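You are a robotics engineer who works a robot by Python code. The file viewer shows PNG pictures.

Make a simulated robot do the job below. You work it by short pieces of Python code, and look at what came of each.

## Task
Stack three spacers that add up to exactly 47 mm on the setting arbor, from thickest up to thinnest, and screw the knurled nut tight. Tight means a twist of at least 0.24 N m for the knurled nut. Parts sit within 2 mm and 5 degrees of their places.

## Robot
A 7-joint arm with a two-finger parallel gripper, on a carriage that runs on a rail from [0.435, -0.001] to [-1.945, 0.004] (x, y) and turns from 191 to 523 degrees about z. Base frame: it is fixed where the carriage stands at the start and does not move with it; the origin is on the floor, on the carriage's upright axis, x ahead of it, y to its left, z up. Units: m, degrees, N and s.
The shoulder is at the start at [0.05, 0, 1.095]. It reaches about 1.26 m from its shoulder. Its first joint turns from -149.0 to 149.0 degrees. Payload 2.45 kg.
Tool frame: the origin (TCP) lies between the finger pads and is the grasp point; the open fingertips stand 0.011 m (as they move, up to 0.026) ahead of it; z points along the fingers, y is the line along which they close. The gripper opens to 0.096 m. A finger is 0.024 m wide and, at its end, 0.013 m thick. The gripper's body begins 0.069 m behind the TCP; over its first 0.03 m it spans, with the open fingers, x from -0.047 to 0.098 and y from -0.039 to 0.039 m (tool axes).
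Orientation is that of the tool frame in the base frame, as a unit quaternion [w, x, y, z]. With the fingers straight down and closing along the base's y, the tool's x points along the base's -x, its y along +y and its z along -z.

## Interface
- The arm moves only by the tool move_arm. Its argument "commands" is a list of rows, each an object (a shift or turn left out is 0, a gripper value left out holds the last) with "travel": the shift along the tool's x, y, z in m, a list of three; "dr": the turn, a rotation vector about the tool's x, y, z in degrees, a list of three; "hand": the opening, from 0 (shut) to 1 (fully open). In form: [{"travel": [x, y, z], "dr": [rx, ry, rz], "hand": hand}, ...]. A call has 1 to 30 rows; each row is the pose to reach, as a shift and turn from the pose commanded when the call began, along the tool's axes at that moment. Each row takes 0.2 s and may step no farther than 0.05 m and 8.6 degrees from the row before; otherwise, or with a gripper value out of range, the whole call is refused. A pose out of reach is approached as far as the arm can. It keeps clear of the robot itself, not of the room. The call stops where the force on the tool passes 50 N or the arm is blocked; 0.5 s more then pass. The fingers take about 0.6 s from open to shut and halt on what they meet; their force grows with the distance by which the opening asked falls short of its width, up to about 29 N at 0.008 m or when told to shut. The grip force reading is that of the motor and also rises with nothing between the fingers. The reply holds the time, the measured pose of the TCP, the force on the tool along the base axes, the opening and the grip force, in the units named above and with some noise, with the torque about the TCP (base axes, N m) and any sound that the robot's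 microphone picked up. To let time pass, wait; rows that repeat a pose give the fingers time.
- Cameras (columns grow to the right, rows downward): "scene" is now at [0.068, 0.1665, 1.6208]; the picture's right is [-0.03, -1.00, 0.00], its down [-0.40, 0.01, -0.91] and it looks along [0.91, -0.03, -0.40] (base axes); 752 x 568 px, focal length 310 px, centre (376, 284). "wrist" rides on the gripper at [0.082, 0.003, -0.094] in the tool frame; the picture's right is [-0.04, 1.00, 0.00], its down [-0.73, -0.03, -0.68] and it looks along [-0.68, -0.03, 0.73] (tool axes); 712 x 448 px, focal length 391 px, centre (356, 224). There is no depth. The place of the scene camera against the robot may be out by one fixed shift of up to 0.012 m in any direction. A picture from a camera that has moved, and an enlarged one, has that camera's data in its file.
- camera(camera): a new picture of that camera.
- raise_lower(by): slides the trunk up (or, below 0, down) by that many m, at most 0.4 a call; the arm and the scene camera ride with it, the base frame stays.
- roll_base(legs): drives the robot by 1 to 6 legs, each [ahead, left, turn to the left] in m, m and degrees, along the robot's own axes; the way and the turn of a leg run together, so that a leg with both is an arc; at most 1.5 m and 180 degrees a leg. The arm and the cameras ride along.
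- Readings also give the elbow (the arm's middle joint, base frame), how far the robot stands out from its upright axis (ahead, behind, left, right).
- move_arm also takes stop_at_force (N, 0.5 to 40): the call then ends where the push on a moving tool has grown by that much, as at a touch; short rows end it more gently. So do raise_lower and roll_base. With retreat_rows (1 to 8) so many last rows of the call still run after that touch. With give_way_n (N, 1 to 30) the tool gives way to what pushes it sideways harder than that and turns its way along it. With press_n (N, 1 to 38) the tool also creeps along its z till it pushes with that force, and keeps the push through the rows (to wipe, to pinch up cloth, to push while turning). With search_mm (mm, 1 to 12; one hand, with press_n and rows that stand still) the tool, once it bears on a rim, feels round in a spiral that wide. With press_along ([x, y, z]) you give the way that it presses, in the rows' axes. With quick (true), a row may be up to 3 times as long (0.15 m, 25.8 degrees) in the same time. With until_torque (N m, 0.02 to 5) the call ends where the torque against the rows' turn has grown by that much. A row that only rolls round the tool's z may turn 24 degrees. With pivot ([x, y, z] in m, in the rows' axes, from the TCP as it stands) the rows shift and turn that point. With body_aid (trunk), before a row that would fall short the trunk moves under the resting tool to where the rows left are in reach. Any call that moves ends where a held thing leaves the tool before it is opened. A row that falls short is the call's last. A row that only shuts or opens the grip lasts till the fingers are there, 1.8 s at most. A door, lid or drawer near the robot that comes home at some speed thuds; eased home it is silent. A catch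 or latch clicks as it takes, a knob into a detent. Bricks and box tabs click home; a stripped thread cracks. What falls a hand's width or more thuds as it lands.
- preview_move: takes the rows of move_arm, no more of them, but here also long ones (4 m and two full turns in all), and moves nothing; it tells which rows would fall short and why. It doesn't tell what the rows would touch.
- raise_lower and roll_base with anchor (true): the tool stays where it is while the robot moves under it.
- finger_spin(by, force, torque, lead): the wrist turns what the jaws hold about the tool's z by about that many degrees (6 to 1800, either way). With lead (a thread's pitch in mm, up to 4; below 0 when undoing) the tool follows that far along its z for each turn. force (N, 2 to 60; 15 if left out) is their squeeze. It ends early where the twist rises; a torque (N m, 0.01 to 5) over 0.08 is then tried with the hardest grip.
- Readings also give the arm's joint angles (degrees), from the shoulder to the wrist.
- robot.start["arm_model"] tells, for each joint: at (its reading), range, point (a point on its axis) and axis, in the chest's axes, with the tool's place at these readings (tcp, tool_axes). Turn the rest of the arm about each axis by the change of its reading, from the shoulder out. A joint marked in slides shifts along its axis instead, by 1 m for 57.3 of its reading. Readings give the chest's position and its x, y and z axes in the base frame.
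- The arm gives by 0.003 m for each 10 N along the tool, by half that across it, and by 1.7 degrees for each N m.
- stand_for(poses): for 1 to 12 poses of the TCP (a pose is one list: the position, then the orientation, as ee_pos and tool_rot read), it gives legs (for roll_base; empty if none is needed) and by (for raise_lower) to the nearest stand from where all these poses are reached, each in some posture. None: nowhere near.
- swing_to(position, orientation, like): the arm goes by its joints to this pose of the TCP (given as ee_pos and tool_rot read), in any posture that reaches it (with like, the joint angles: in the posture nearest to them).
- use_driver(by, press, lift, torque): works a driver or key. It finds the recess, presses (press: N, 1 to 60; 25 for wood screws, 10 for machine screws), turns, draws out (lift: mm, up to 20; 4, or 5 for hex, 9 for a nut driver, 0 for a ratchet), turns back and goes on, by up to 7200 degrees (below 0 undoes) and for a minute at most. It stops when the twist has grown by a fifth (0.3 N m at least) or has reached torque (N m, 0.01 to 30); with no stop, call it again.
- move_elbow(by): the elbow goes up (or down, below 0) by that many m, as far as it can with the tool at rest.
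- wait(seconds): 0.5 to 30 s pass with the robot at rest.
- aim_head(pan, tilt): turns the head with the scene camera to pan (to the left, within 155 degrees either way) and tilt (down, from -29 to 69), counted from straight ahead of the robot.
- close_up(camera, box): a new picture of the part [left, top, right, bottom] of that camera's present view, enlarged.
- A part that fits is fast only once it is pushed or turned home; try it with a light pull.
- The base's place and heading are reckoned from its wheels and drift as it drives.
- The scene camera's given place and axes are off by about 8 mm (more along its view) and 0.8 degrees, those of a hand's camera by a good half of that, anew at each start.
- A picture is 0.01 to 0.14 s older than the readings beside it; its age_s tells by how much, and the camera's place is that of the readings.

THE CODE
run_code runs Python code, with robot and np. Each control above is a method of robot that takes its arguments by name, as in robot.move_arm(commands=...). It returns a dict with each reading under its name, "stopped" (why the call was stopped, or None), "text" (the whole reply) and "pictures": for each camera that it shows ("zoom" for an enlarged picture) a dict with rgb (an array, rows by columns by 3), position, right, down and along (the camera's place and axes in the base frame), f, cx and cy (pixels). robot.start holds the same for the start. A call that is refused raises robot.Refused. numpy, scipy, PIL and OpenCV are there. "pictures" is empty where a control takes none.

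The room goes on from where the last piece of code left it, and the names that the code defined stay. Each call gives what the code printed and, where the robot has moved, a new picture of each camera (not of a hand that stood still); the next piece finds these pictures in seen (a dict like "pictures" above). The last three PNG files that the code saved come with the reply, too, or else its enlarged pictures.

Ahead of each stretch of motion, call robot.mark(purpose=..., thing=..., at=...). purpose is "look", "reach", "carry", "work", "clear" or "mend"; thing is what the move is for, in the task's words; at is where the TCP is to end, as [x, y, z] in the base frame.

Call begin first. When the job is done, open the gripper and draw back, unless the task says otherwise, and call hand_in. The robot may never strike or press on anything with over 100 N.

Request:
begin()

```text
The code runs in /workdir/runs/start0.
t: 0.0
ee_pos: [0.8025, 0.4341, 1.2562]
tool_rot: [0.001, 0.0, 1.0, 0.0]
force: [-0.6, -0.5, 0.1]
torque: [0.0, -0.02, 0.02]
finger_gap: 0.0959
grasp_force: 0.0
joint angles: [-30.0, 113.5, 16.0, 12.0, 0.0, -113.5, 30.0]
elbow: [0.7244, 0.3881, 1.4314]
trunk travel left (down, up): [-0.6, 0.11]
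robot x, y, heading: [-0.0014, 0.0006, 0.2]
stands out: [0.854, 2.156, 0.504, 0.219]
chest position: [0.0003, 0.0004, 1.0958]
chest axes: [[1.0, 0.0, 0.0], [0.0, 1.0, 0.0], [0.0, 0.0, 1.0]]
head pan, tilt: [-1.8, 23.8]
at 0 s; pictures: scene, wrist
```

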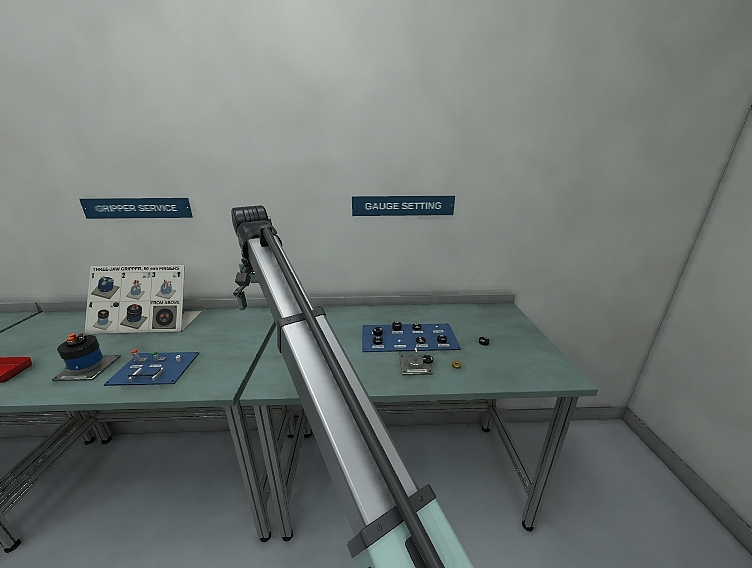

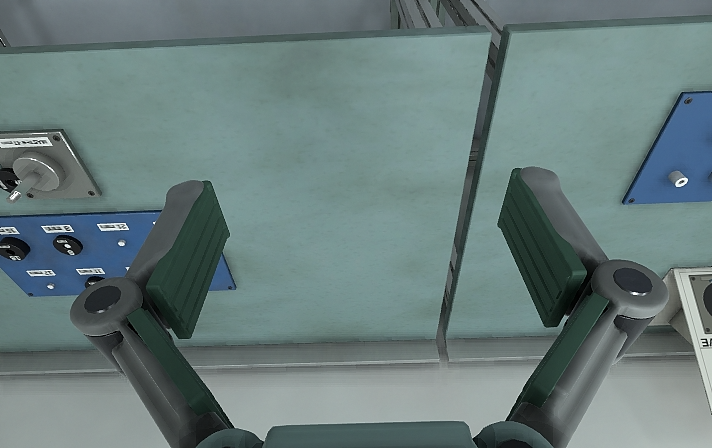

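```python
print(robot.start.keys())
print(robot.start['arm_model'])
for k,v in robot.start['pictures'].items():
    print(k,{a:b for a,b in v.items() if a!='rgb'})
z=robot.close_up(camera='scene',box=[355,305,505,395])
print(z['text'])
z2=robot.close_up(camera='scene',box=[360,312,465,355])
z3=robot.close_up(camera='scene',box=[390,335,500,385])
```

```text
dict_keys(['stopped', 'text', 't', 'ee_pos', 'tool_rot', 'force', 'torque', 'finger_gap', 'grasp_force', 'joint angles', 'elbow', 'trunk travel left (down, up)', 'robot x, y, heading', 'stands out', 'chest position', 'chest axes', 'head pan, tilt', 'pictures', 'arm_model'])
{'at': [-29.98, 113.49, 16.0, 11.97, -0.01, -113.49, 29.98], 'range': [[-147.0, 147.0], [38.0, 138.0], [0.0, 17.0], [0.0, 17.0], [-164.0, 164.0], [-115.0, 115.0], [-172.0, 172.0]], 'point': [[0.05, 0.0, -0.13], [0.05, 0.0, 0.0], [0.542, 0.2838, 0.2468], [0.7238, 0.3887, 0.338], [0.7238, 0.3887, 0.338], [0.8033, 0.4346, 0.3779], [0.8033, 0.4346, 0.3129]], 'axis': [[0.0, 0.0, -1.0], [0.4997, -0.8662, 0.0], [0.7944, 0.4583, 0.3985], [0.7944, 0.4583, 0.3985], [0.7944, 0.4583, 0.3985], [0.4997, -0.8662, 0.0001], [0.0, -0.0001, -1.0]], 'slides': [False, False, True, True, False, False, False], 'tcp': [0.8033, 0.4345, 0.1613], 'tool_axes': [[-1.0, 0.0, 0.0], [0.0, 1.0, -0.0001], [0.0, -0.0001, -1.0]]}
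scene {'position': array([0.068 , 0.1665, 1.6208]), 'right': array([-0.0306, -0.9995,  0.    ]), 'down': array([-0.4037,  0.0124, -0.9148]), 'along': array([ 0.9144, -0.028 , -0.4039]), 'f': 309.7, 'cx': 376.0, 'cy': 284.0, 'age_s': 0.048}
wrist {'position': array([0.7215, 0.4394, 1.3499]), 'right': array([4.000e-02, 9.992e-01, 3.000e-04]), 'down': array([ 0.7324, -0.0295,  0.6802]), 'along': array([ 0.6797, -0.027 , -0.733 ]), 'f': 391.2, 'cx': 356.0, 'cy': 224.0, 'age_s': 0.05}
5.01 times; it has an f, cx and cy of its own
at 0 s; pictures: 002_zoom.png, 003_zoom.png, 004_zoom.png
```

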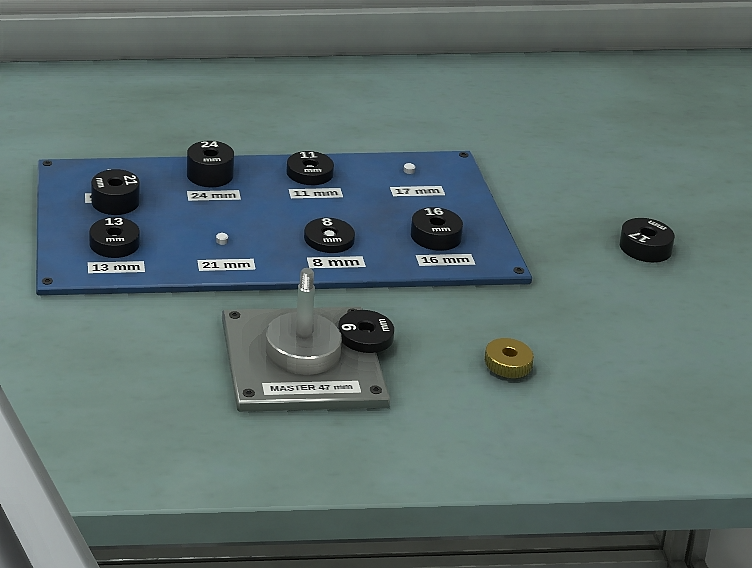

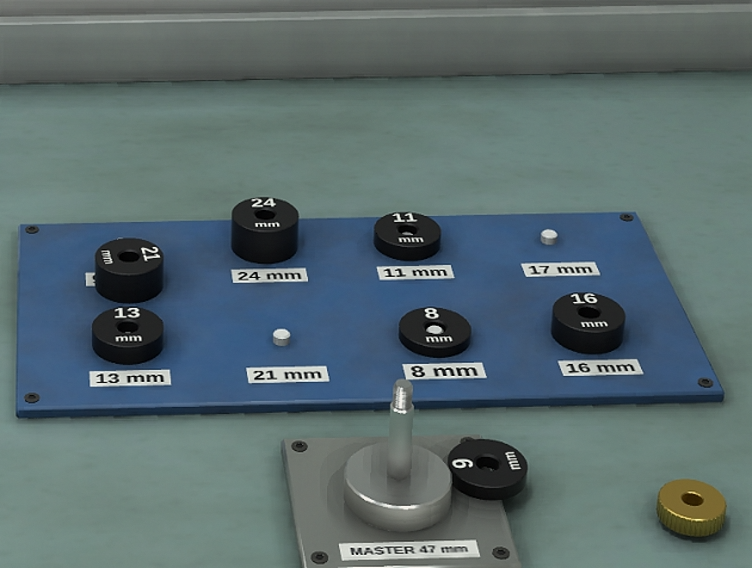

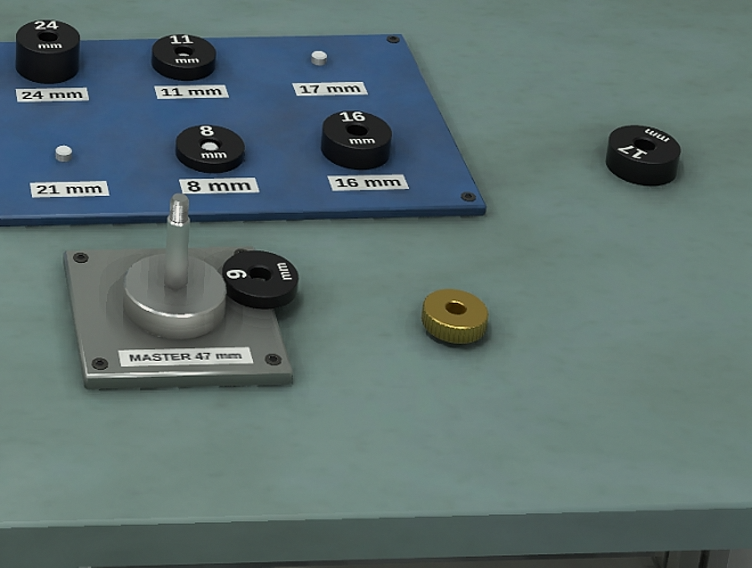

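```python
from PIL import Image
def zoom(cam,box,name=None,up=1):
    z=robot.close_up(camera=cam,box=box)
    p=z['pictures']['zoom']
    return p
a=zoom('scene',[398,345,442,378])
b=zoom('scene',[362,318,406,351])
c=zoom('wrist',[0,120,120,220])
```

```text
at 0 s; pictures: 005_zoom.png, 006_zoom.png, 007_zoom.png
```

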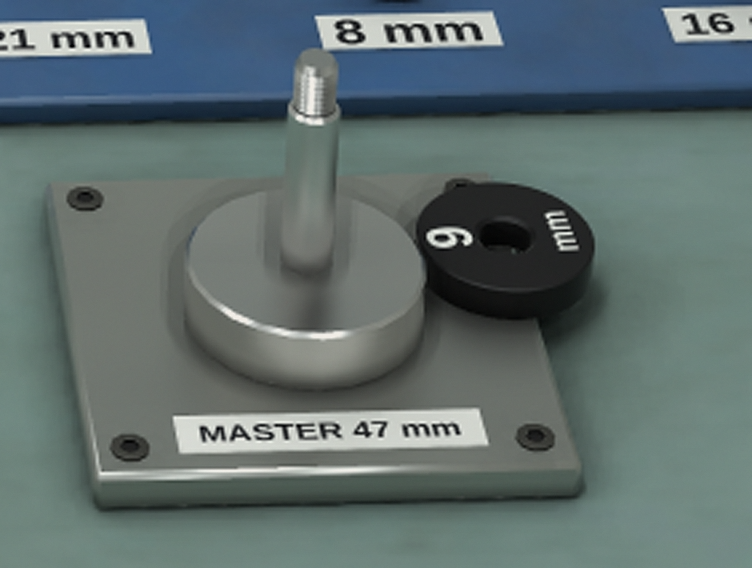

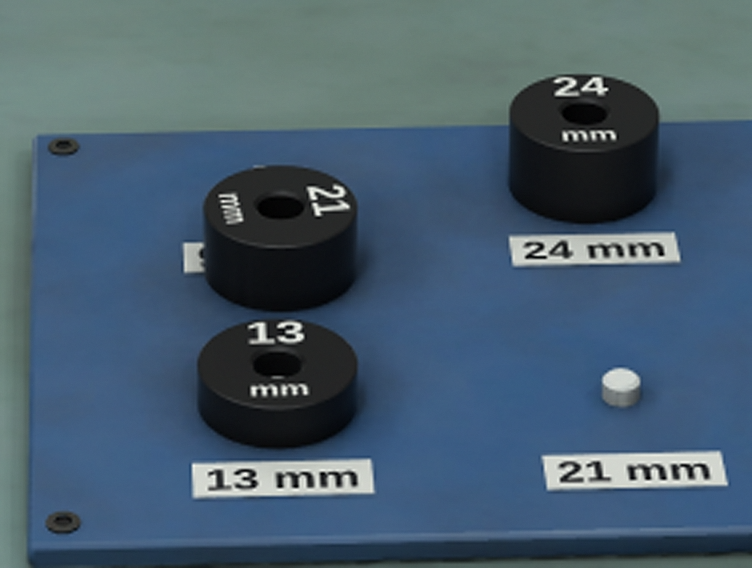

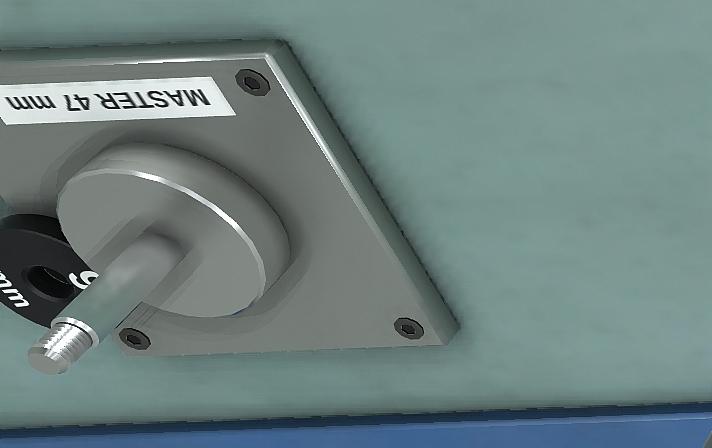

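```python
def ray(p,u,v):
    d=p['along']+p['right']*(u-p['cx'])/p['f']+p['down']*(v-p['cy'])/p['f']
    return np.array(p['position']),d/np.linalg.norm(d)
def tri(*rs):
    A=np.zeros((3,3));B=np.zeros(3)
    for o,d in rs:
        M=np.eye(3)-np.outer(d,d);A+=M;B+=M@o
    x=np.linalg.solve(A,B)
    return x,[np.linalg.norm(np.cross(x-o,d)) for o,d in rs]
def onz(p,u,v,z):
    o,d=ray(p,u,v);return o+d*(z-o[2])/d[2]
def proj(p,X):
    r=np.array(X)-p['position'];w=r@p['along']
    return np.array([p['cx']+p['f']*(r@p['right'])/w,p['cy']+p['f']*(r@p['down'])/w])
np.set_printoptions(precision=4,suppress=True)
print('tip',tri(ray(a,317,58),ray(c,46,360)))
print('screw FL',tri(ray(a,130,446),ray(c,252,82)))
print('screw BL',tri(ray(a,85,198),ray(c,408,328)))
print('screw BR',tri(ray(a,461,186),ray(c,135,339)))
print('9 hole',tri(ray(a,505,233),ray(c,48,281)))
Z1=z['pictures']['zoom']
for zz in (0.88,0.9,0.92):
    print(zz,onz(Z1,510,351,zz),onz(Z1,647,231,zz),onz(Z1,116,183,zz))
```

```text
tip (array([ 1.0188, -0.0146,  0.9527]), [np.float64(0.009402892880180109), np.float64(0.009402892880180726)])
screw FL (array([0.9738, 0.03  , 0.8787]), [np.float64(0.009456313753312457), np.float64(0.009456313753312542)])
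screw BL (array([1.0665, 0.0307, 0.8791]), [np.float64(0.01015186321301369), np.float64(0.010151863213013545)])
screw BR (array([ 1.0654, -0.0612,  0.8817]), [np.float64(0.010150055183472843), np.float64(0.010150055183472902)])
9 hole (array([ 1.0351, -0.0658,  0.8901]), [np.float64(0.009794474415793748), np.float64(0.009794474415793649)])
0.88 [ 0.9998 -0.1647  0.88  ] [ 1.1531 -0.3223  0.88  ] [1.2415 0.1211 0.88  ]
0.9 [ 0.9747 -0.1557  0.9   ] [ 1.1238 -0.3091  0.9   ] [1.2098 0.1223 0.9   ]
0.92 [ 0.9495 -0.1468  0.92  ] [ 1.0945 -0.2959  0.92  ] [1.1781 0.1236 0.92  ]
at 0 s; pictures: none, as the robot has not moved
```

```python
from scipy.spatial.transform import Rotation as Rot
def q2R(q): return Rot.from_quat([q[1],q[2],q[3],q[0]]).as_matrix()
def R2q(R):
    q=Rot.from_matrix(R).as_quat();return [q[3],q[0],q[1],q[2]]
R0=np.diag([-1.,1,-1])
def Ryaw(a): return Rot.from_euler('z',a,degrees=True).as_matrix()@R0
poses=[[1.22,0.12,0.9]+R2q(R0),[1.22,0.12,1.03]+R2q(R0),[1.14,-0.32,0.9]+R2q(R0),[1.02,-0.015,1.03]+R2q(R0),[1.035,-0.066,0.9]+R2q(Ryaw(100)),[1.0,-0.165,0.89]+R2q(R0)]
print(robot.stand_for(poses=[[float(x) for x in p] for p in poses]))
S=robot.start['pictures']['scene']
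for nm,uv in dict(frontedge=(450,397),back=(450,305)).items(): print(nm,onz(S,*uv,0.868))
```

```text
{'stopped': None, 'text': 'legs: [[0.3769, -0.0007, 0.0]]\nby: 0.0', 'legs': [[0.3769, -0.0007, 0.0]], 'by': 0.0, 'pictures': {}}
frontedge [ 0.8434 -0.1012  0.868 ]
back [ 1.4893 -0.2632  0.868 ]
at 0 s; pictures: scene, wrist
```

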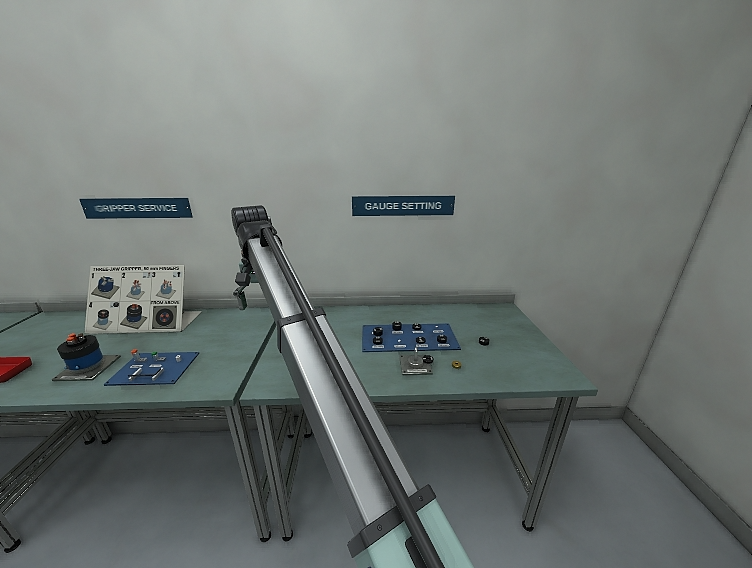

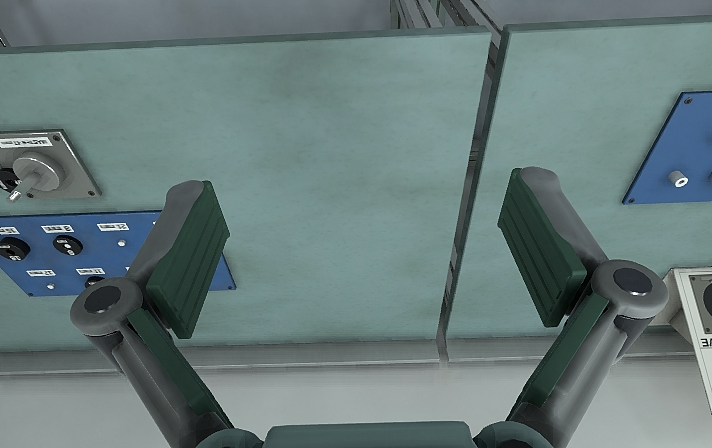

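```python
robot.mark(purpose="reach",thing="21 mm spacer",at=[1.15,0.434,1.256])
r=robot.roll_base(legs=[[0.35,0,0]])
print(r['text'])
```

```text
t: 2.5
ee_pos: [1.1477, 0.4381, 1.2565]
tool_rot: [-0.001, -0.001, 1.0, 0.0]
force: [-1.4, 0.2, 0.7]
torque: [-0.01, -0.03, -0.04]
finger_gap: 0.0959
grasp_force: 0.0
joint angles: [-30.0, 113.5, 16.0, 12.0, 0.0, -113.5, 30.0]
elbow: [1.0676, 0.3899, 1.4306]
trunk travel left (down, up): [-0.6, 0.11]
robot x, y, heading: [0.3476, 0.0025, 0.3]
stands out: [0.854, 2.501, 0.504, 0.218]
chest position: [0.3454, -0.0001, 1.0953]
chest axes: [[1.0, 0.0039, -0.0001], [-0.0039, 1.0, 0.0], [0.0001, 0.0, 1.0]]
head pan, tilt: [-1.8, 23.8]
at 2 s; pictures: scene, wrist
```

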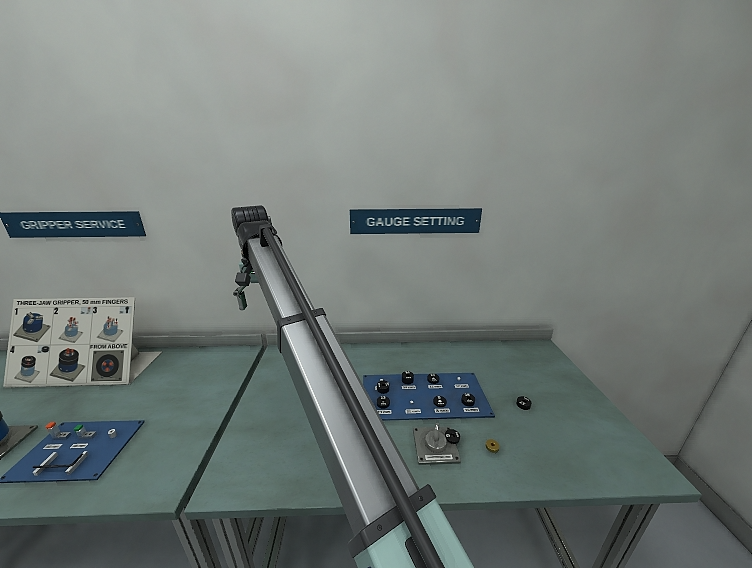

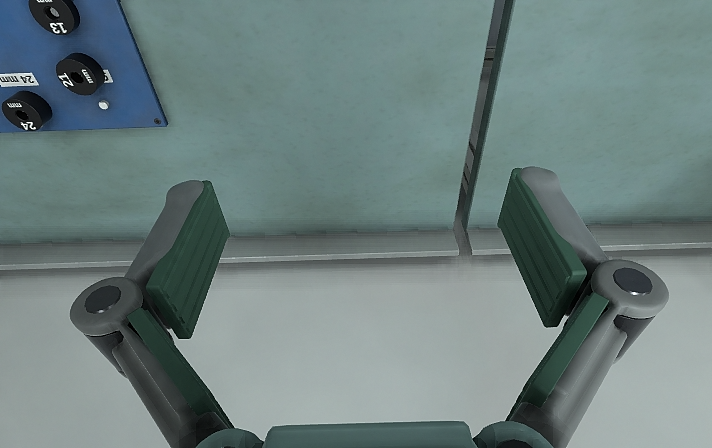

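```python
r1=r
s1a=zoom('scene',[405,405,505,480])
s1b=zoom('scene',[360,355,460,430])
s1c=zoom('scene',[445,355,545,430])
w1=zoom('wrist',[0,0,190,140])
for n,p in dict(s1a=s1a,s1b=s1b,s1c=s1c,w1=w1).items(): 
    print(n,p['rgb'].shape,p['f'],p['position'])
Image.fromarray(s1a['rgb']).save('s1a.png')
Image.fromarray(np.vstack([s1b['rgb'],s1c['rgb']])).save('s1bc.png')
Image.fromarray(w1['rgb']).save('w1.png')
```

```text
s1a (568, 752, 3) 2328.8 [0.4126 0.1665 1.6208]
s1b (568, 752, 3) 2328.8 [0.4126 0.1665 1.6208]
s1c (568, 752, 3) 2328.8 [0.4126 0.1665 1.6208]
w1 (448, 712, 3) 1251.9 [1.0646 0.4414 1.3503]
at 2 s; pictures: s1a.png, s1bc.png, w1.png
```

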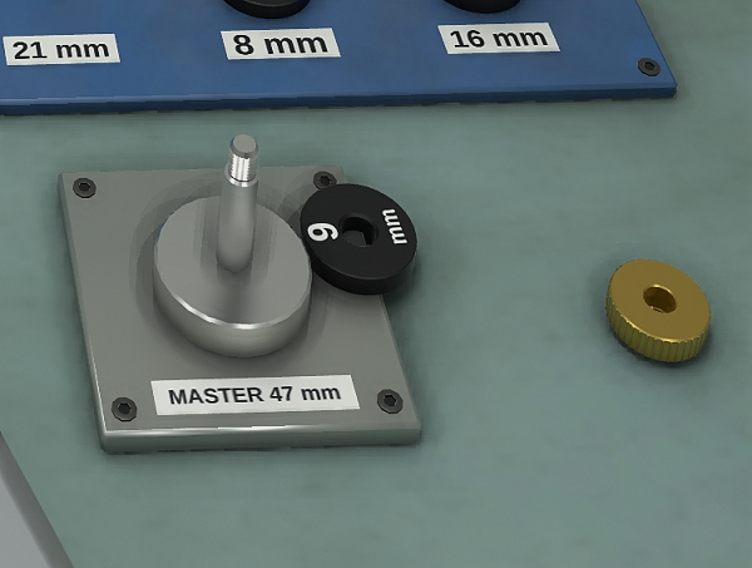

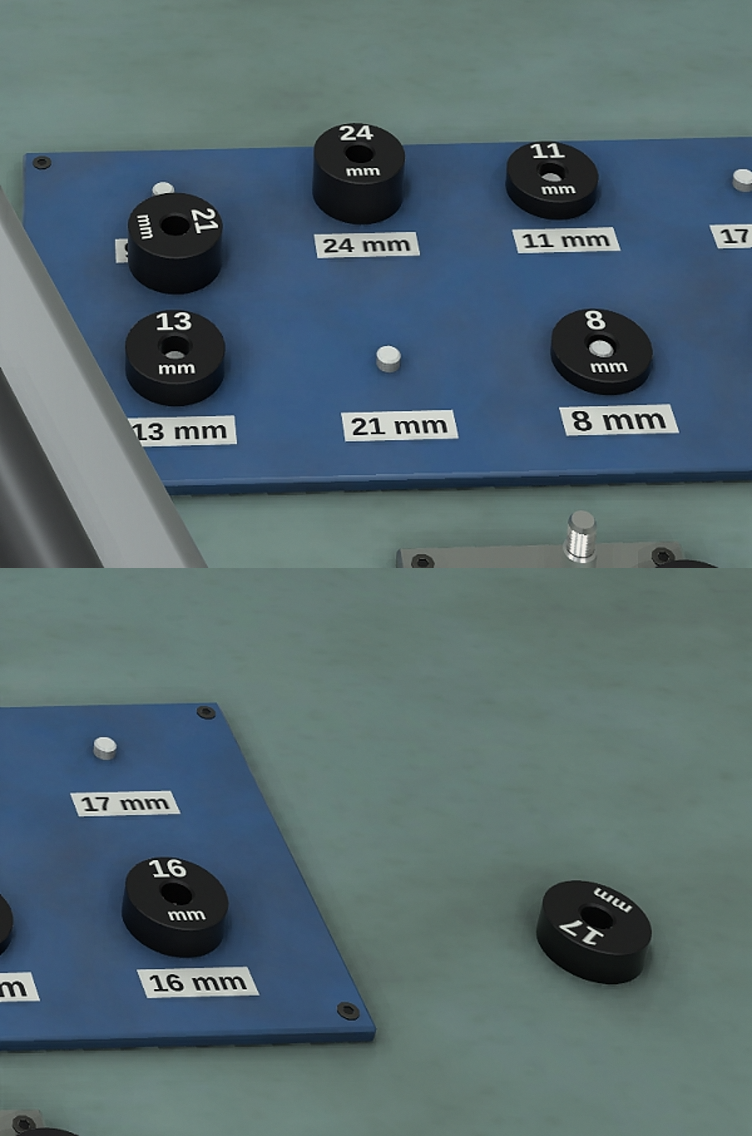

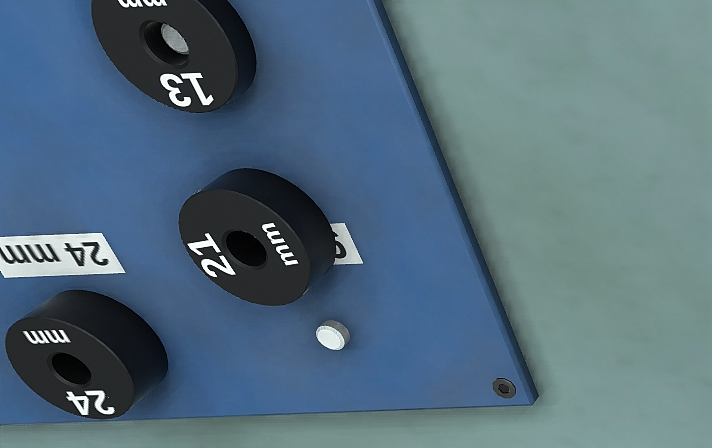

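```python
print(r1['ee_pos'],r1['tool_rot'],r1['joint angles'])
print('21',tri(ray(s1b,175,224),ray(w1,246,249)))
print('24',tri(ray(s1b,360,153),ray(w1,71,368)))
print('13',tri(ray(s1b,174,347),ray(w1,167,43)))
print('screw',tri(ray(s1b,42,162),ray(w1,504,388)))
print('21 ss',tri(ray(s1b,175,224),ray(b,280,206)))
print('tip ss',tri(ray(s1a,244,144),ray(a,317,58)))
print('FL ss',tri(ray(s1a,124,409),ray(a,130,446)))
print('BL ss',tri(ray(s1a,84,188),ray(a,85,198)))
print('FR ss',tri(ray(s1a,390,401),ray(a,535,436)))
print('9 ss',tri(ray(s1a,357,229),ray(a,505,233)))
print('nut ss',tri(ray(s1a,659,297),ray(Z1,510,351)))
print('17 ss',tri(ray(s1c,597,916-568),ray(Z1,647,231)))
im=Image.fromarray(s1a['rgb']).crop((290,170,430,310)).rotate(-90).resize((560,560),Image.LANCZOS);im.save('nine.png')
```

```text
[1.1477, 0.4381, 1.2565] [-0.001, -0.001, 1.0, 0.0] [-30.0, 113.5, 16.0, 12.0, 0.0, -113.5, 30.0]
21 (array([1.2321, 0.1155, 0.896 ]), [np.float64(0.008281494645709375), np.float64(0.008281494645709304)])
24 (array([1.2724, 0.0284, 0.901 ]), [np.float64(0.008784376911153705), np.float64(0.00878437691115376)])
13 (array([1.1667, 0.1188, 0.8873]), [np.float64(0.007947585733886637), np.float64(0.007947585733886783)])
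screw (array([1.3016, 0.1753, 0.8732]), [np.float64(0.008536526956225358), np.float64(0.0085365269562254)])
21 ss (array([1.2306, 0.1211, 0.8882]), [np.float64(0.0010001467184200623), np.float64(0.0010001467184200272)])
tip ss (array([ 1.0105, -0.0117,  0.9481]), [np.float64(0.001111625273455299), np.float64(0.0011116252734552693)])
FL ss (array([0.9631, 0.0342, 0.877 ]), [np.float64(0.0010557313737829801), np.float64(0.001055731373782953)])
BL ss (array([1.0563, 0.0345, 0.8754]), [np.float64(0.0010283498823780671), np.float64(0.0010283498823780764)])
FR ss (array([ 0.9628, -0.0581,  0.878 ]), [np.float64(0.001331551330894133), np.float64(0.001331551330894121)])
9 ss (array([ 1.0267, -0.0623,  0.8854]), [np.float64(0.0010616343144129608), np.float64(0.0010616343144130614)])
nut ss (array([ 0.9975, -0.1649,  0.8823]), [np.float64(0.0011931382159181892), np.float64(0.0011931382159182569)])
17 ss (array([ 1.1452, -0.3203,  0.8865]), [np.float64(0.0019185586788499557), np.float64(0.0019185586788500557)])
at 2 s; pictures: nine.png
```

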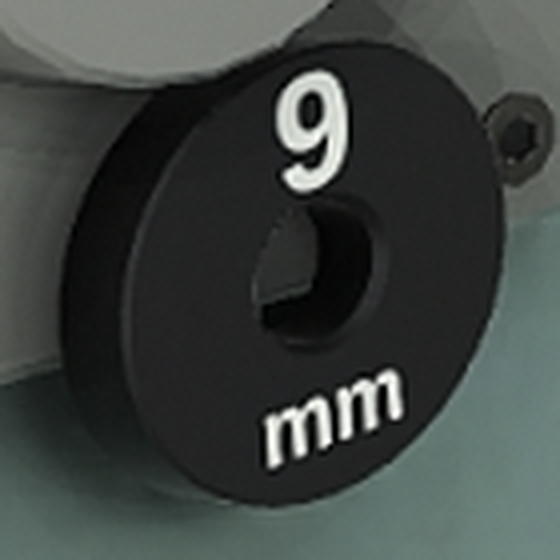

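```python
from scipy.spatial.transform import Slerp
class St: pass
st=St()
st.p=np.array(r1['ee_pos']); st.R=q2R(r1['tool_rot']); st.hand=1.0
LOG=[]
def rows_for(pts,Rs,hands):
    rows=[]
    for p,R,h in zip(pts,Rs,hands):
        rows.append(dict(travel=[float(x) for x in st.R.T@(p-st.p)],dr=[float(x) for x in Rot.from_matrix(st.R.T@R).as_rotvec(degrees=True)],hand=float(h)))
    return rows
def plan(way,R=None,hand=None,step=0.04,dstep=7.5,rot_span=(0,1),hand_span=(0,1),smooth=0.0,nmin=2):
    # polyline through way, corners rounded, eased timing
    P=np.array([st.p]+[np.array(w,float) for w in way])
    R=st.R if R is None else R; hand=st.hand if hand is None else hand
    dense=[P[0]]
    for i in range(1,len(P)-1):
        a_,b_,c_=P[i-1],P[i],P[i+1]
        la=np.linalg.norm(b_-a_);lc=np.linalg.norm(c_-b_)
        ra=min(smooth,la*(0.5 if i>1 else 0.9));rc=min(smooth,lc*(0.5 if i<len(P)-2 else 0.9))
        s0=b_+(a_-b_)/la*ra;s1=b_+(c_-b_)/lc*rc
        for t in np.linspace(0,1,20): dense.append((1-t)**2*s0+2*t*(1-t)*b_+t*t*s1)
    dense.append(P[-1]);dense=np.array(dense)
    L=np.r_[0,np.cumsum(np.linalg.norm(np.diff(dense,axis=0),axis=1))]+np.arange(len(dense))*1e-12
    sl=Slerp([0,1],Rot.from_matrix([st.R,R]))
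    for n in range(nmin,31):
        t=np.arange(1,n+1)/n
        s=0.35*t+0.65*(t*t*(3-2*t))
        pts=np.array([np.interp(s*L[-1],L,dense[:,k]) for k in range(3)]).T
        fr=np.clip((t-rot_span[0])/(rot_span[1]-rot_span[0]),0,1)
        Rs=sl(fr).as_matrix()
        fh=np.clip((t-hand_span[0])/(hand_span[1]-hand_span[0]),0,1)
        hs=st.hand+(hand-st.hand)*fh
        ds=np.linalg.norm(np.diff(np.vstack([st.p,pts]),axis=0),axis=1).max()
        Ra=[st.R]+list(Rs)
        da=max(np.degrees(Rot.from_matrix(Ra[i].T@Ra[i+1]).magnitude()) for i in range(n))
        if ds<=step and da<=dstep: break
    return pts,Rs,hs
def go(way,R=None,hand=None,kw={},preview=False,**k):
    pts,Rs,hs=plan(way,R,hand,**k)
    rows=rows_for(pts,Rs,hs)
    if preview:
        print(len(rows),robot.preview_move(commands=rows)['text']);return
    r=robot.move_arm(commands=rows,**kw)
    st.hand=hs[-1]
    if r['stopped'] is None and not kw.get('press_n'):
        st.p=pts[-1];st.R=Rs[-1]
    else:
        st.p=np.array(r['ee_pos']);st.R=q2R(r['tool_rot'])
    LOG.append(r)
    show(r);return r
def show(r):
    print('t',r['t'],'stopped',r['stopped'],'pos',r['ee_pos'],'cmd',st.p,'rot',r['tool_rot'],'F',r['force'],'T',r['torque'],'gap',r['finger_gap'],'gf',r['grasp_force'],'j',r['joint angles'])
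    for l in r['text'].split('\n'):
        if any(w in l for w in ('sound','hear','short','stop','mean')): print('  >',l)
go([[1.222,0.15,1.04]],R=R0,hand=0.7,preview=True)
robot.mark(purpose="reach",thing="21 mm spacer",at=[1.222,0.15,1.04])
r2=go([[1.222,0.15,1.04]],R=R0,hand=0.7)
```

```text
13 every row is in reach
t 5.6 stopped None pos [1.2244, 0.1505, 1.0401] cmd [1.222 0.15  1.04 ] rot [-0.001, -0.002, 1.0, 0.0] F [-0.3, -0.2, 0.0] T [0.01, 0.03, 0.0] gap 0.0667 gf 0.2 j [-10.1, 100.9, 13.2, 9.5, 0.0, -100.9, 10.0]
at 6 s; pictures: scene, wrist
```

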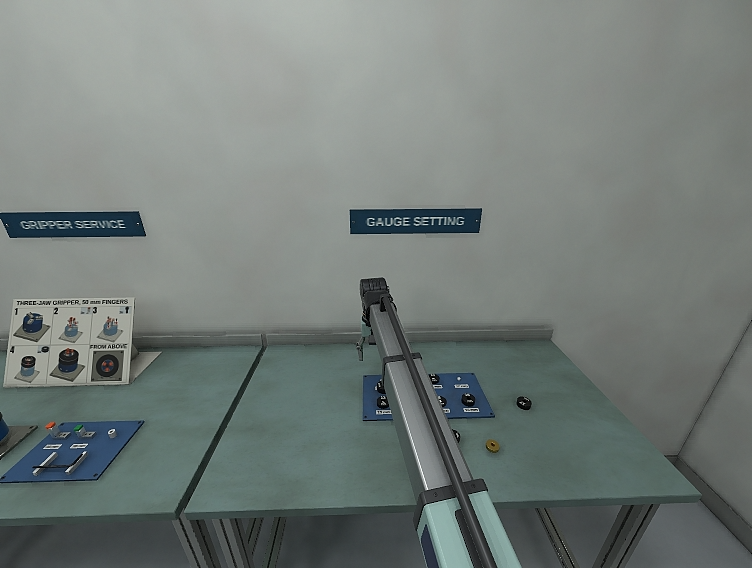

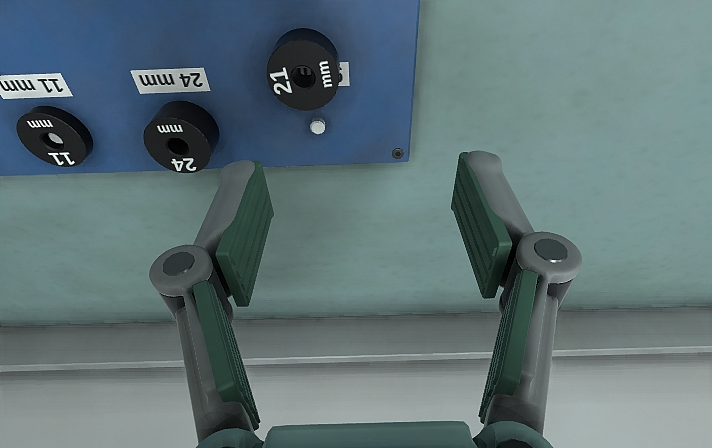

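```python
w2=zoom('wrist',[240,15,440,175])
w2b=zoom('wrist',[10,80,230,190])
w2c=zoom('wrist',[190,130,550,330])
print(w2['position'],w2['f'],w2['rgb'].shape)
print(robot.camera(camera='wrist')['text'])
```

```text
[1.1408 0.1543 1.1335] 1095.4 (448, 712, 3)
taken
at 6 s; pictures: 019_zoom.png, 020_zoom.png, 021_zoom.png
```

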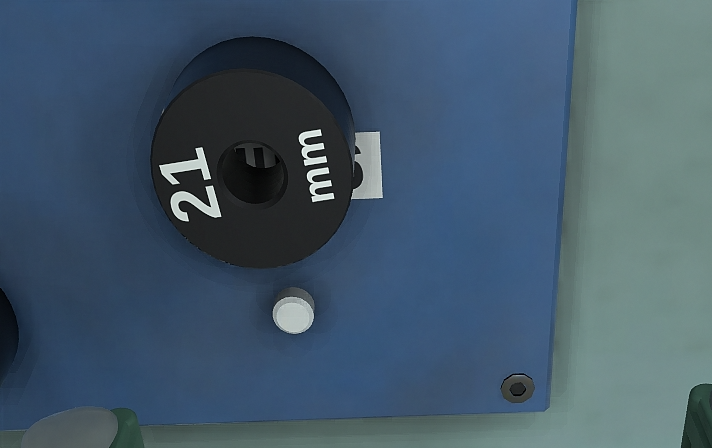

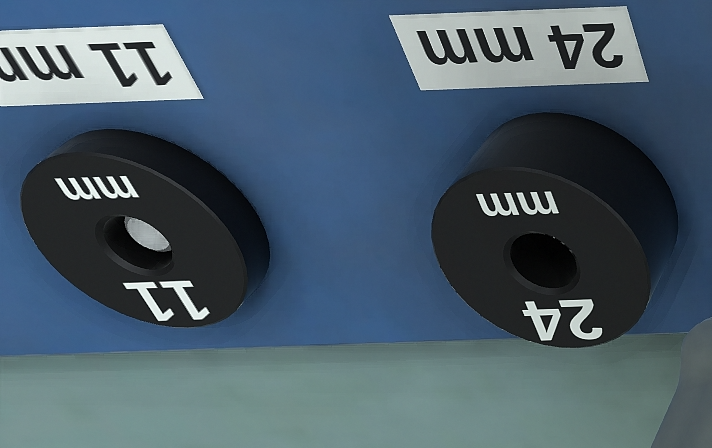

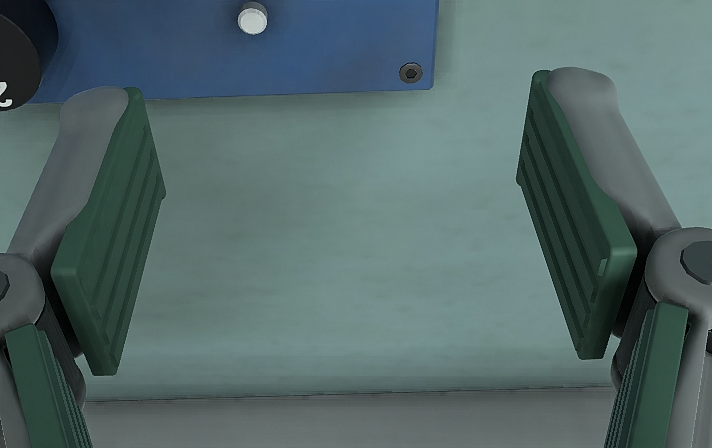

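```python
print('21',tri(ray(w2,253,174),ray(w1,246,249)))
print('peg',tri(ray(w2,293,315),ray(w1,330,337)))
print('screw',tri(ray(w2,518,388),ray(w1,504,388)))
print('24',tri(ray(w2b,542,262),ray(w1,71,368)))
print('lab24',tri(ray(w2b,649,81),ray(w1,125,272)))
def totool(p,r):
    R=q2R(r['tool_rot']);t=np.array(r['ee_pos'])
    q=dict(p);q['position']=R.T@(p['position']-t)
    for k in('right','down','along'):q[k]=R.T@p[k]
    return q
T=totool(w2c,r2);print(T['position'],T['right'],T['down'],T['along'])
T1=totool(w1,r1);print(T1['position'],T1['right'],T1['down'],T1['along'])
T0=totool(c,robot.start);print(T0['position'],T0['right'],T0['down'],T0['along'])
def pair(T,l,r_,w):
    o,dl=ray(T,*l);_,dr=ray(T,*r_)
    # same x,z ; y differs by w
    A=np.array([dr,-dl]).T;s=np.linalg.lstsq(A,np.array([0,w,0]),rcond=None)[0]
    return o+s[1]*dl,o+s[0]*dr
print(pair(T,(141,90),(533,74),0.0667))
print(pair(T,(166,195),(516,180),0.0667))
print(pair(T,(117,372),(580,357),0.0667))
print(pair(T,(76,272),(613,255),0.0667))
```

```text
21 (array([1.2299, 0.1215, 0.9152]), [np.float64(0.0011024694718506378), np.float64(0.0011024694718504413)])
peg (array([1.2707, 0.1241, 0.899 ]), [np.float64(0.001211947565044979), np.float64(0.0012119475650445837)])
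screw (array([1.2972, 0.1791, 0.8926]), [np.float64(0.0014646446040715204), np.float64(0.0014646446040715857)])
24 (array([1.2697, 0.0369, 0.9197]), [np.float64(0.0012191118130268988), np.float64(0.0012191118130268999)])
lab24 (array([1.2431, 0.0602, 0.8986]), [np.float64(0.0010365644755120527), np.float64(0.0010365644755120182)])
[ 0.0838  0.0041 -0.0932] [-0.038   0.9993 -0.0003] [-0.7324 -0.0281 -0.6804] [-0.6799 -0.0256  0.7328]
[ 0.0833  0.0035 -0.0936] [-0.0385  0.9992 -0.0004] [-0.7324 -0.0286 -0.6804] [-0.6798 -0.026   0.7329]
[ 0.0808  0.0053 -0.0939] [-0.04    0.9992 -0.0002] [-0.7338 -0.0295 -0.6787] [-0.6782 -0.027   0.7344]
(array([ 0.0102, -0.0307,  0.0181]), array([0.0107, 0.036 , 0.0184]))
(array([-0.0134, -0.0306,  0.0176]), array([-0.0127,  0.0361,  0.0182]))
(array([-0.0083, -0.03  , -0.0268]), array([-0.008 ,  0.0367, -0.0263]))
(array([ 0.0136, -0.0301, -0.0273]), array([ 0.0138,  0.0366, -0.0271]))
at 6 s; pictures: none, as the robot has not moved
```

```python
for p in (w2,w2b,w2c,r2['pictures']['wrist'],seen['wrist']): print(p['position'],p['right'],p['down'],p['along'])
for i in range(3):
    q=robot.camera(camera='wrist');print([k for k in q.keys()]);p=q['pictures']['wrist'];print(p['position'],p['right'],p['along'])
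print(r2['text'])
for p in (w1,r1['pictures']['wrist'],c,robot.start['pictures']['wrist']): print(p['position'],p['right'],p['down'],p['along'])
for p in (s1a,r1['pictures']['scene'],r2['pictures']['scene'],a): print(p['position'],p['right'],p['down'],p['along'])
```

```text
Traceback (most recent call last):
  File "code11", line 2, in <module>
    for p in (w2,w2b,w2c,r2['pictures']['wrist'],seen['wrist']): print(p['position'],p['right'],p['down'],p['along'])
                         ~~~~~~~~~~~~~~^^^^^^^^^
KeyError: 'wrist'
at 6 s; pictures: none, as the robot has not moved
```

```python
for p in (w2,w2b,w2c): print(p['position'],p['right'],p['down'],p['along'])
print(seen.keys())
for i in range(3):
    q=robot.camera(camera='wrist');print([k for k in q.keys()]);p=q['pictures']['wrist'];print(p['position'],p['right'],p['along'])
print(r2['text'])
for p in (w1,c,robot.start['pictures']['wrist']): print(p['position'],p['right'],p['down'],p['along'])
q=robot.camera(camera='scene')
for p in (s1a,q['pictures']['scene'],a): print(p['position'],p['right'],p['down'],p['along'])
```

```text
[1.1408 0.1543 1.1335] [0.034  0.9994 0.0002] [ 0.7339 -0.0252  0.6789] [ 0.6785 -0.0229 -0.7342]
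[1.1408 0.1543 1.1335] [0.034  0.9994 0.0002] [ 0.7339 -0.0252  0.6789] [ 0.6785 -0.0229 -0.7342]
[1.1408 0.1543 1.1335] [0.034  0.9994 0.0002] [ 0.7339 -0.0252  0.6789] [ 0.6785 -0.0229 -0.7342]
dict_keys(['scene', 'wrist'])
['stopped', 'text', 'taken', 'pictures']
[1.1408 0.1543 1.1335] [0.034  0.9994 0.0002] [ 0.6785 -0.0229 -0.7342]
['stopped', 'text', 'taken', 'pictures']
[1.1408 0.1543 1.1335] [0.034  0.9994 0.0002] [ 0.6785 -0.0229 -0.7342]
['stopped', 'text', 'taken', 'pictures']
[1.1408 0.1543 1.1335] [0.034  0.9994 0.0002] [ 0.6785 -0.0229 -0.7342]
t: 5.6
ee_pos: [1.2244, 0.1505, 1.0401]
tool_rot: [-0.001, -0.002, 1.0, 0.0]
force: [-0.3, -0.2, 0.0]
torque: [0.01, 0.03, 0.0]
finger_gap: 0.0667
grasp_force: 0.2
joint angles: [-10.1, 100.9, 13.2, 9.5, 0.0, -100.9, 10.0]
elbow: [1.1279, 0.1331, 1.2374]
joints allow a turn about the tool's z of: [160.0, -180.0]
trunk travel left (down, up): [-0.6, 0.11]
robot x, y, heading: [0.3481, 0.0025, 0.3]
stands out: [0.926, 2.502, 0.3, 0.218]
chest position: [0.3459, -0.0001, 1.0953]
chest axes: [[1.0, 0.004, 0.0], [-0.004, 1.0, 0.0], [0.0, 0.0, 1.0]]
head pan, tilt: [-1.8, 23.8]
[1.0646 0.4414 1.3503] [0.0365 0.9993 0.0003] [ 0.7338 -0.0271  0.6789] [ 0.6784 -0.0246 -0.7343]
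[0.7215 0.4394 1.3499] [0.04   0.9992 0.0003] [ 0.7324 -0.0295  0.6802] [ 0.6797 -0.027  -0.733 ]
[0.7215 0.4394 1.3499] [0.04   0.9992 0.0003] [ 0.7324 -0.0295  0.6802] [ 0.6797 -0.027  -0.733 ]
[0.4126 0.1665 1.6208] [-0.0267 -0.9996  0.    ] [-0.4039  0.0108 -0.9148] [ 0.9144 -0.0244 -0.404 ]
[0.413  0.1666 1.6208] [-0.0266 -0.9996  0.    ] [-0.4038  0.0107 -0.9148] [ 0.9145 -0.0244 -0.4039]
[0.068  0.1665 1.6208] [-0.0306 -0.9995  0.    ] [-0.4037  0.0124 -0.9148] [ 0.9144 -0.028  -0.4039]
at 6 s; pictures: none, as the robot has not moved
```

```python
from scipy.optimize import least_squares
W0=robot.start['pictures']['wrist']
PIC={}
def reg(name,p,cam,stand): PIC[name]=(p,cam,stand)
for n,p in dict(a=a,b=b,Z1=Z1,Z2=z2['pictures']['zoom']).items(): reg(n,p,'s',0)
for n,p in dict(s1a=s1a,s1b=s1b,s1c=s1c).items(): reg(n,p,'s',1)
reg('c',c,'w',0);reg('W0',W0,'w',0)
for n,p in dict(w1=w1,w2=w2,w2b=w2b).items(): reg(n,p,'w',1)
OBS=[
('tip','a',317,58),('tip','c',46,360),('tip','s1a',244,144),
('FL','a',130,446),('FL','c',252,82),('FL','s1a',124,409),
('BL','a',85,198),('BL','c',408,328),('BL','s1a',84,188),
('BR','c',135,339),('BR','s1a',324,180),
('FR','a',535,436),('FR','s1a',390,401),
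('h9','a',505,233),('h9','s1a',357,229),('h9','c',48,281),
('nut','s1a',659,297),('nut','Z1',510,351),
('h17','s1c',597,348),('h17','Z1',647,231),
('h21','b',280,206),('h21','s1b',175,224),('h21','w1',246,249),('h21','w2',253,174),
('h24','b',584,112),('h24','s1b',360,153),('h24','w1',71,368),('h24','w2b',542,262),
('h13','b',277,363),('h13','s1b',174,347),('h13','w1',167,43),
('h11','s1b',552,172),('h11','w2b',135,244),
('bBL','b',63,147),('bBL','s1b',42,162),('bBL','w1',504,388),('bBL','w2',518,388),
('peg9','w1',330,337),('peg9','w2',293,315),('peg9','s1b',163,188),
('l24a','b',509,236),('l24a','s1b',315,234),('l24a','w1',125,272),('l24a','w2b',649,81),
('l24b','b',513,265),('l24b','s1b',317,258),('l24b','w1',104,233),('l24b','w2b',626,6),
('l24c','b',674,233),('l24c','s1b',416,232),('l24c','w2b',421,90),
('l24d','b',680,262),('l24d','s1b',420,256),('l24d','w2b',389,15),
('peg21','b',621,380),('peg21','s1b',388,354),
]
def corr(p,cam,stand,x):
    o=0 if cam=='w' else 6
    M=np.array([p['right'],p['down'],p['along']]).T
    U,_,Vt=np.linalg.svd(M);M=U@Vt
    pos=p['position']+M@x[o+3:o+6]
    M=M@Rot.from_rotvec(x[o:o+3]).as_matrix()
    if stand==0:
        Rz=Rot.from_rotvec([0,0,x[14]]).as_matrix();pos=Rz@pos+np.array([x[12],x[13],0]);M=Rz@M
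    q=dict(p);q['position']=pos;q['right'],q['down'],q['along']=M.T
    return q
SIG=np.array([.006]*3+[.004]*3+[.012]*3+[.01]*3+[.005,.002,.003])
EXTRA=[]
def BA(verbose=True):
    global X,PT
    names=sorted({o[0] for o in OBS})
    init=[]
    for n in names:
        rs=[ray(PIC[o[1]][0],o[2],o[3]) for o in OBS if o[0]==n]
        init.append(tri(*rs)[0] if len(rs)>1 else rs[0][0]+rs[0][1]*.2)
    pn=sorted({o[1] for o in OBS})
    keys=sorted({tuple(np.round(PIC[n][0]['position'],4)) for n in pn})
    ki={n:keys.index(tuple(np.round(PIC[n][0]['position'],4))) for n in pn}
    nk=len(keys)
    def res(v):
        x=v[:15];dv=v[15:15+6*nk].reshape(-1,6);P=dict(zip(names,v[15+6*nk:].reshape(-1,3)))
        C={}
        for n in pn:
            q=corr(*PIC[n],x);d=dv[ki[n]];Rr=Rot.from_rotvec(d[3:]).as_matrix()
            q['position']=q['position']+d[:3]
            for k in('right','down','along'):q[k]=Rr@q[k]
            C[n]=q
        out=[]
        for n,pn_,u,v_ in OBS:
            p=C[pn_];sg=max(1.0,p['f']/2500)
            out+=list((proj(p,P[n])-[u,v_])/sg)
        out+=list(x/SIG)
        out+=list((dv/np.array([.0003]*3+[.0005]*3)).ravel())
        for f in EXTRA: out+=list(np.atleast_1d(f(P)))
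        return np.array(out)
    v0=np.r_[np.zeros(15+6*nk),np.ravel(init)]
    s=least_squares(res,v0,x_scale=1e-3,loss='soft_l1',f_scale=2)
    X=s.x[:15];PT=dict(zip(names,s.x[15+6*nk:].reshape(-1,3)))
    cov=np.linalg.inv(s.jac.T@s.jac);sd=np.sqrt(np.diag(cov))
    if verbose:
        print('w rot',np.degrees(X[:3]),np.degrees(sd[:3]),'t',X[3:6],sd[3:6]);print('s rot',np.degrees(X[6:9]),'t',X[9:12],'odo',X[12:])
        for n,e in zip(names,sd[15+6*nk:].reshape(-1,3)): print(n,PT[n],e)
        rr=s.fun[:2*len(OBS)].reshape(-1,2);print('rms',rr.std(),[(o[:2],np.round(e,1)) for o,e in zip(OBS,rr) if np.abs(e).max()>2])
EXTRA+=[lambda P:[(P['FL'][2]-P[k][2])/.0003 for k in('BL','BR','FR')],
        lambda P:[(P['l24a'][2]-P[k][2])/.0003 for k in('l24b','l24c','l24d')],
        lambda P:[(P['h24'][2]-P['h21'][2]-.003)/.0005,(P['h24'][2]-P['h13'][2]-.011)/.0005,(P['h24'][2]-P['h11'][2]-.013)/.0005]]
BA()
```

```text
w rot [0.2209 0.2915 0.343 ] [0.1734 0.1075 0.1564] t [-0.0006 -0.0008 -0.0007] [0.0038 0.0038 0.0038]
s rot [0.5566 0.1716 0.1106] t [-0.0037 -0.0026  0.0062] odo [ 0.0001  0.0003 -0.0006]
BL [1.0623 0.0364 0.8907] [0.004  0.0038 0.0042]
BR [ 1.0627 -0.0554  0.8908] [0.004  0.0039 0.0042]
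FL [0.9705 0.0365 0.8907] [0.0039 0.0039 0.0042]
FR [ 0.9705 -0.0554  0.8907] [0.004  0.0039 0.0042]
bBL [1.2961 0.1808 0.8887] [0.004  0.0039 0.004 ]
h11 [ 1.2699 -0.0544  0.8994] [0.004  0.0039 0.0041]
h13 [1.1651 0.1254 0.9011] [0.0039 0.0038 0.004 ]
h17 [ 1.1523 -0.3173  0.8994] [0.0054 0.0047 0.0055]
h21 [1.2291 0.1219 0.9092] [0.0039 0.0038 0.004 ]
h24 [1.2699 0.0353 0.9122] [0.004  0.0039 0.004 ]
h9 [ 1.0324 -0.0592  0.8999] [0.0039 0.0039 0.0042]
l24a [1.2436 0.0581 0.889 ] [0.004  0.0039 0.0041]
l24b [1.2289 0.0582 0.8889] [0.004  0.0038 0.0041]
l24c [1.2438 0.0123 0.8889] [0.004  0.0039 0.0041]
l24d [1.2288 0.0124 0.889 ] [0.0039 0.0039 0.0041]
nut [ 1.0053 -0.1616  0.8945] [0.0045 0.0042 0.005 ]
peg21 [1.167  0.0353 0.8925] [0.0048 0.0039 0.0047]
peg9 [1.2698 0.1251 0.8942] [0.004  0.0039 0.004 ]
tip [ 1.0165 -0.0092  0.9613] [0.0039 0.0039 0.0041]
rms 0.3879734767385924 []
at 6 s; pictures: none, as the robot has not moved
```

```python
fl=zoom('wrist',[190,150,300,315]);fr=zoom('wrist',[430,140,540,305])
print(fl['rgb'].shape,fl['f'])
def CW(p): return corr(p,'w',1,X)
def CS(p): return corr(p,'s',1,X)
T=CW(w2c)
for l,r_ in [((141,90),(533,74)),((166,195),(516,180)),((117,372),(580,357)),((76,272),(613,255))]:
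    A_,B_=pair(T,l,r_,0.0667);print((A_+B_)/2-T['position'],B_-A_)
print(T['position'])
```

```text
(448, 712, 3) 1062.2
[ 0.0727 -0.0003 -0.1119] [-0.0004  0.0667 -0.0002]
[ 0.0962 -0.0002 -0.1117] [-0.0006  0.0667 -0.0005]
[ 0.0916  0.0001 -0.0672] [-0.0002  0.0667 -0.0002]
[ 0.0697 -0.0001 -0.0665] [-0.0001  0.0667 -0.0001]
[1.1397 0.1537 1.1335]
at 6 s; pictures: 027_zoom.png, 028_zoom.png
```

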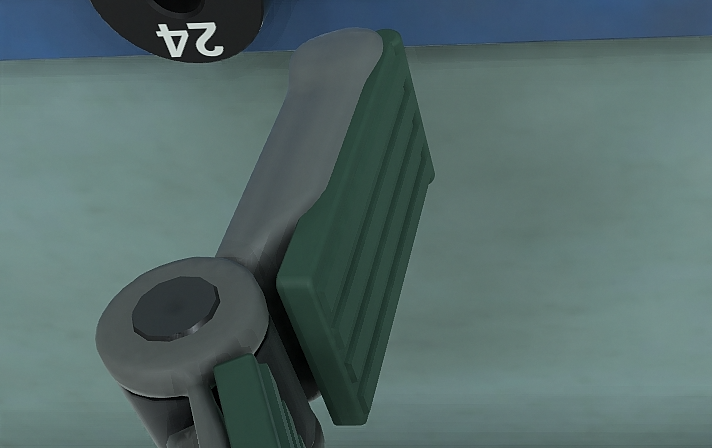

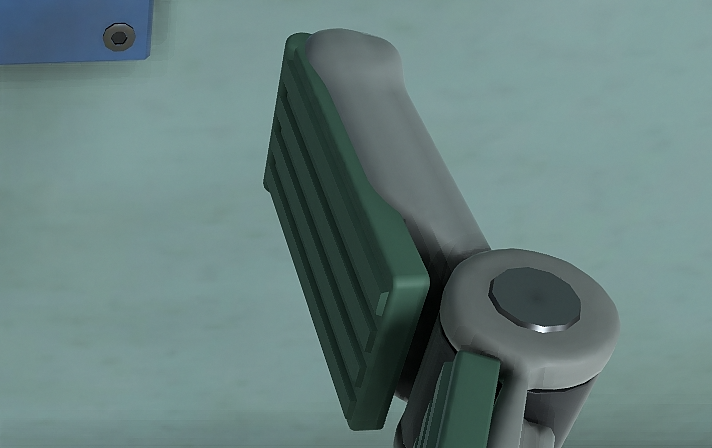

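```python
T=CW(w2c);Mref=np.array([T['right'],T['down'],T['along']]).T
Rref=Ryaw(0.3)
e_cam=Mref.T@np.array([0.083,-0.0002,-0.0935]); R_ct=Mref.T@Rref
def toolpose(p):
    T=CW(p);M=np.array([T['right'],T['down'],T['along']]).T
    return T['position']+M@e_cam, M@R_ct
def now():
    p=robot.camera(camera='wrist')['pictures']['wrist']
    E,R=toolpose(p);print('E',E,'cmd',st.p,'dev deg',Rot.from_matrix(R@st.R.T).as_rotvec(degrees=True));return E,R,p
E,R_,_=now()
st.p=E.copy();st.R=Ryaw(0.2)
robot.mark(purpose="reach",thing="21 mm spacer",at=[1.229,0.122,0.955])
r3=go([[1.2291,0.1219,0.955]],hand=0.62,step=0.03)
E3,R3,W3=now()
w3=zoom('wrist',[230,70,490,240])
```

```text
E [1.2227 0.1535 1.04  ] cmd [1.222 0.15  1.04 ] dev deg [0.  0.  0.3]
t 7.5 stopped None pos [1.2281, 0.1168, 0.9562] cmd [1.2291 0.1219 0.955 ] rot [-0.001, -0.002, 1.0, 0.001] F [0.2, 0.6, -0.8] T [-0.01, -0.02, 0.02] gap 0.0593 gf 0.0 j [-7.7, 95.2, 12.8, 9.2, 0.1, -95.2, 7.7]
E [1.229  0.1193 0.9556] cmd [1.2291 0.1219 0.955 ] dev deg [ 0.1    -0.0523 -0.0761]
at 8 s; pictures: scene, wrist, 032_zoom.png
```

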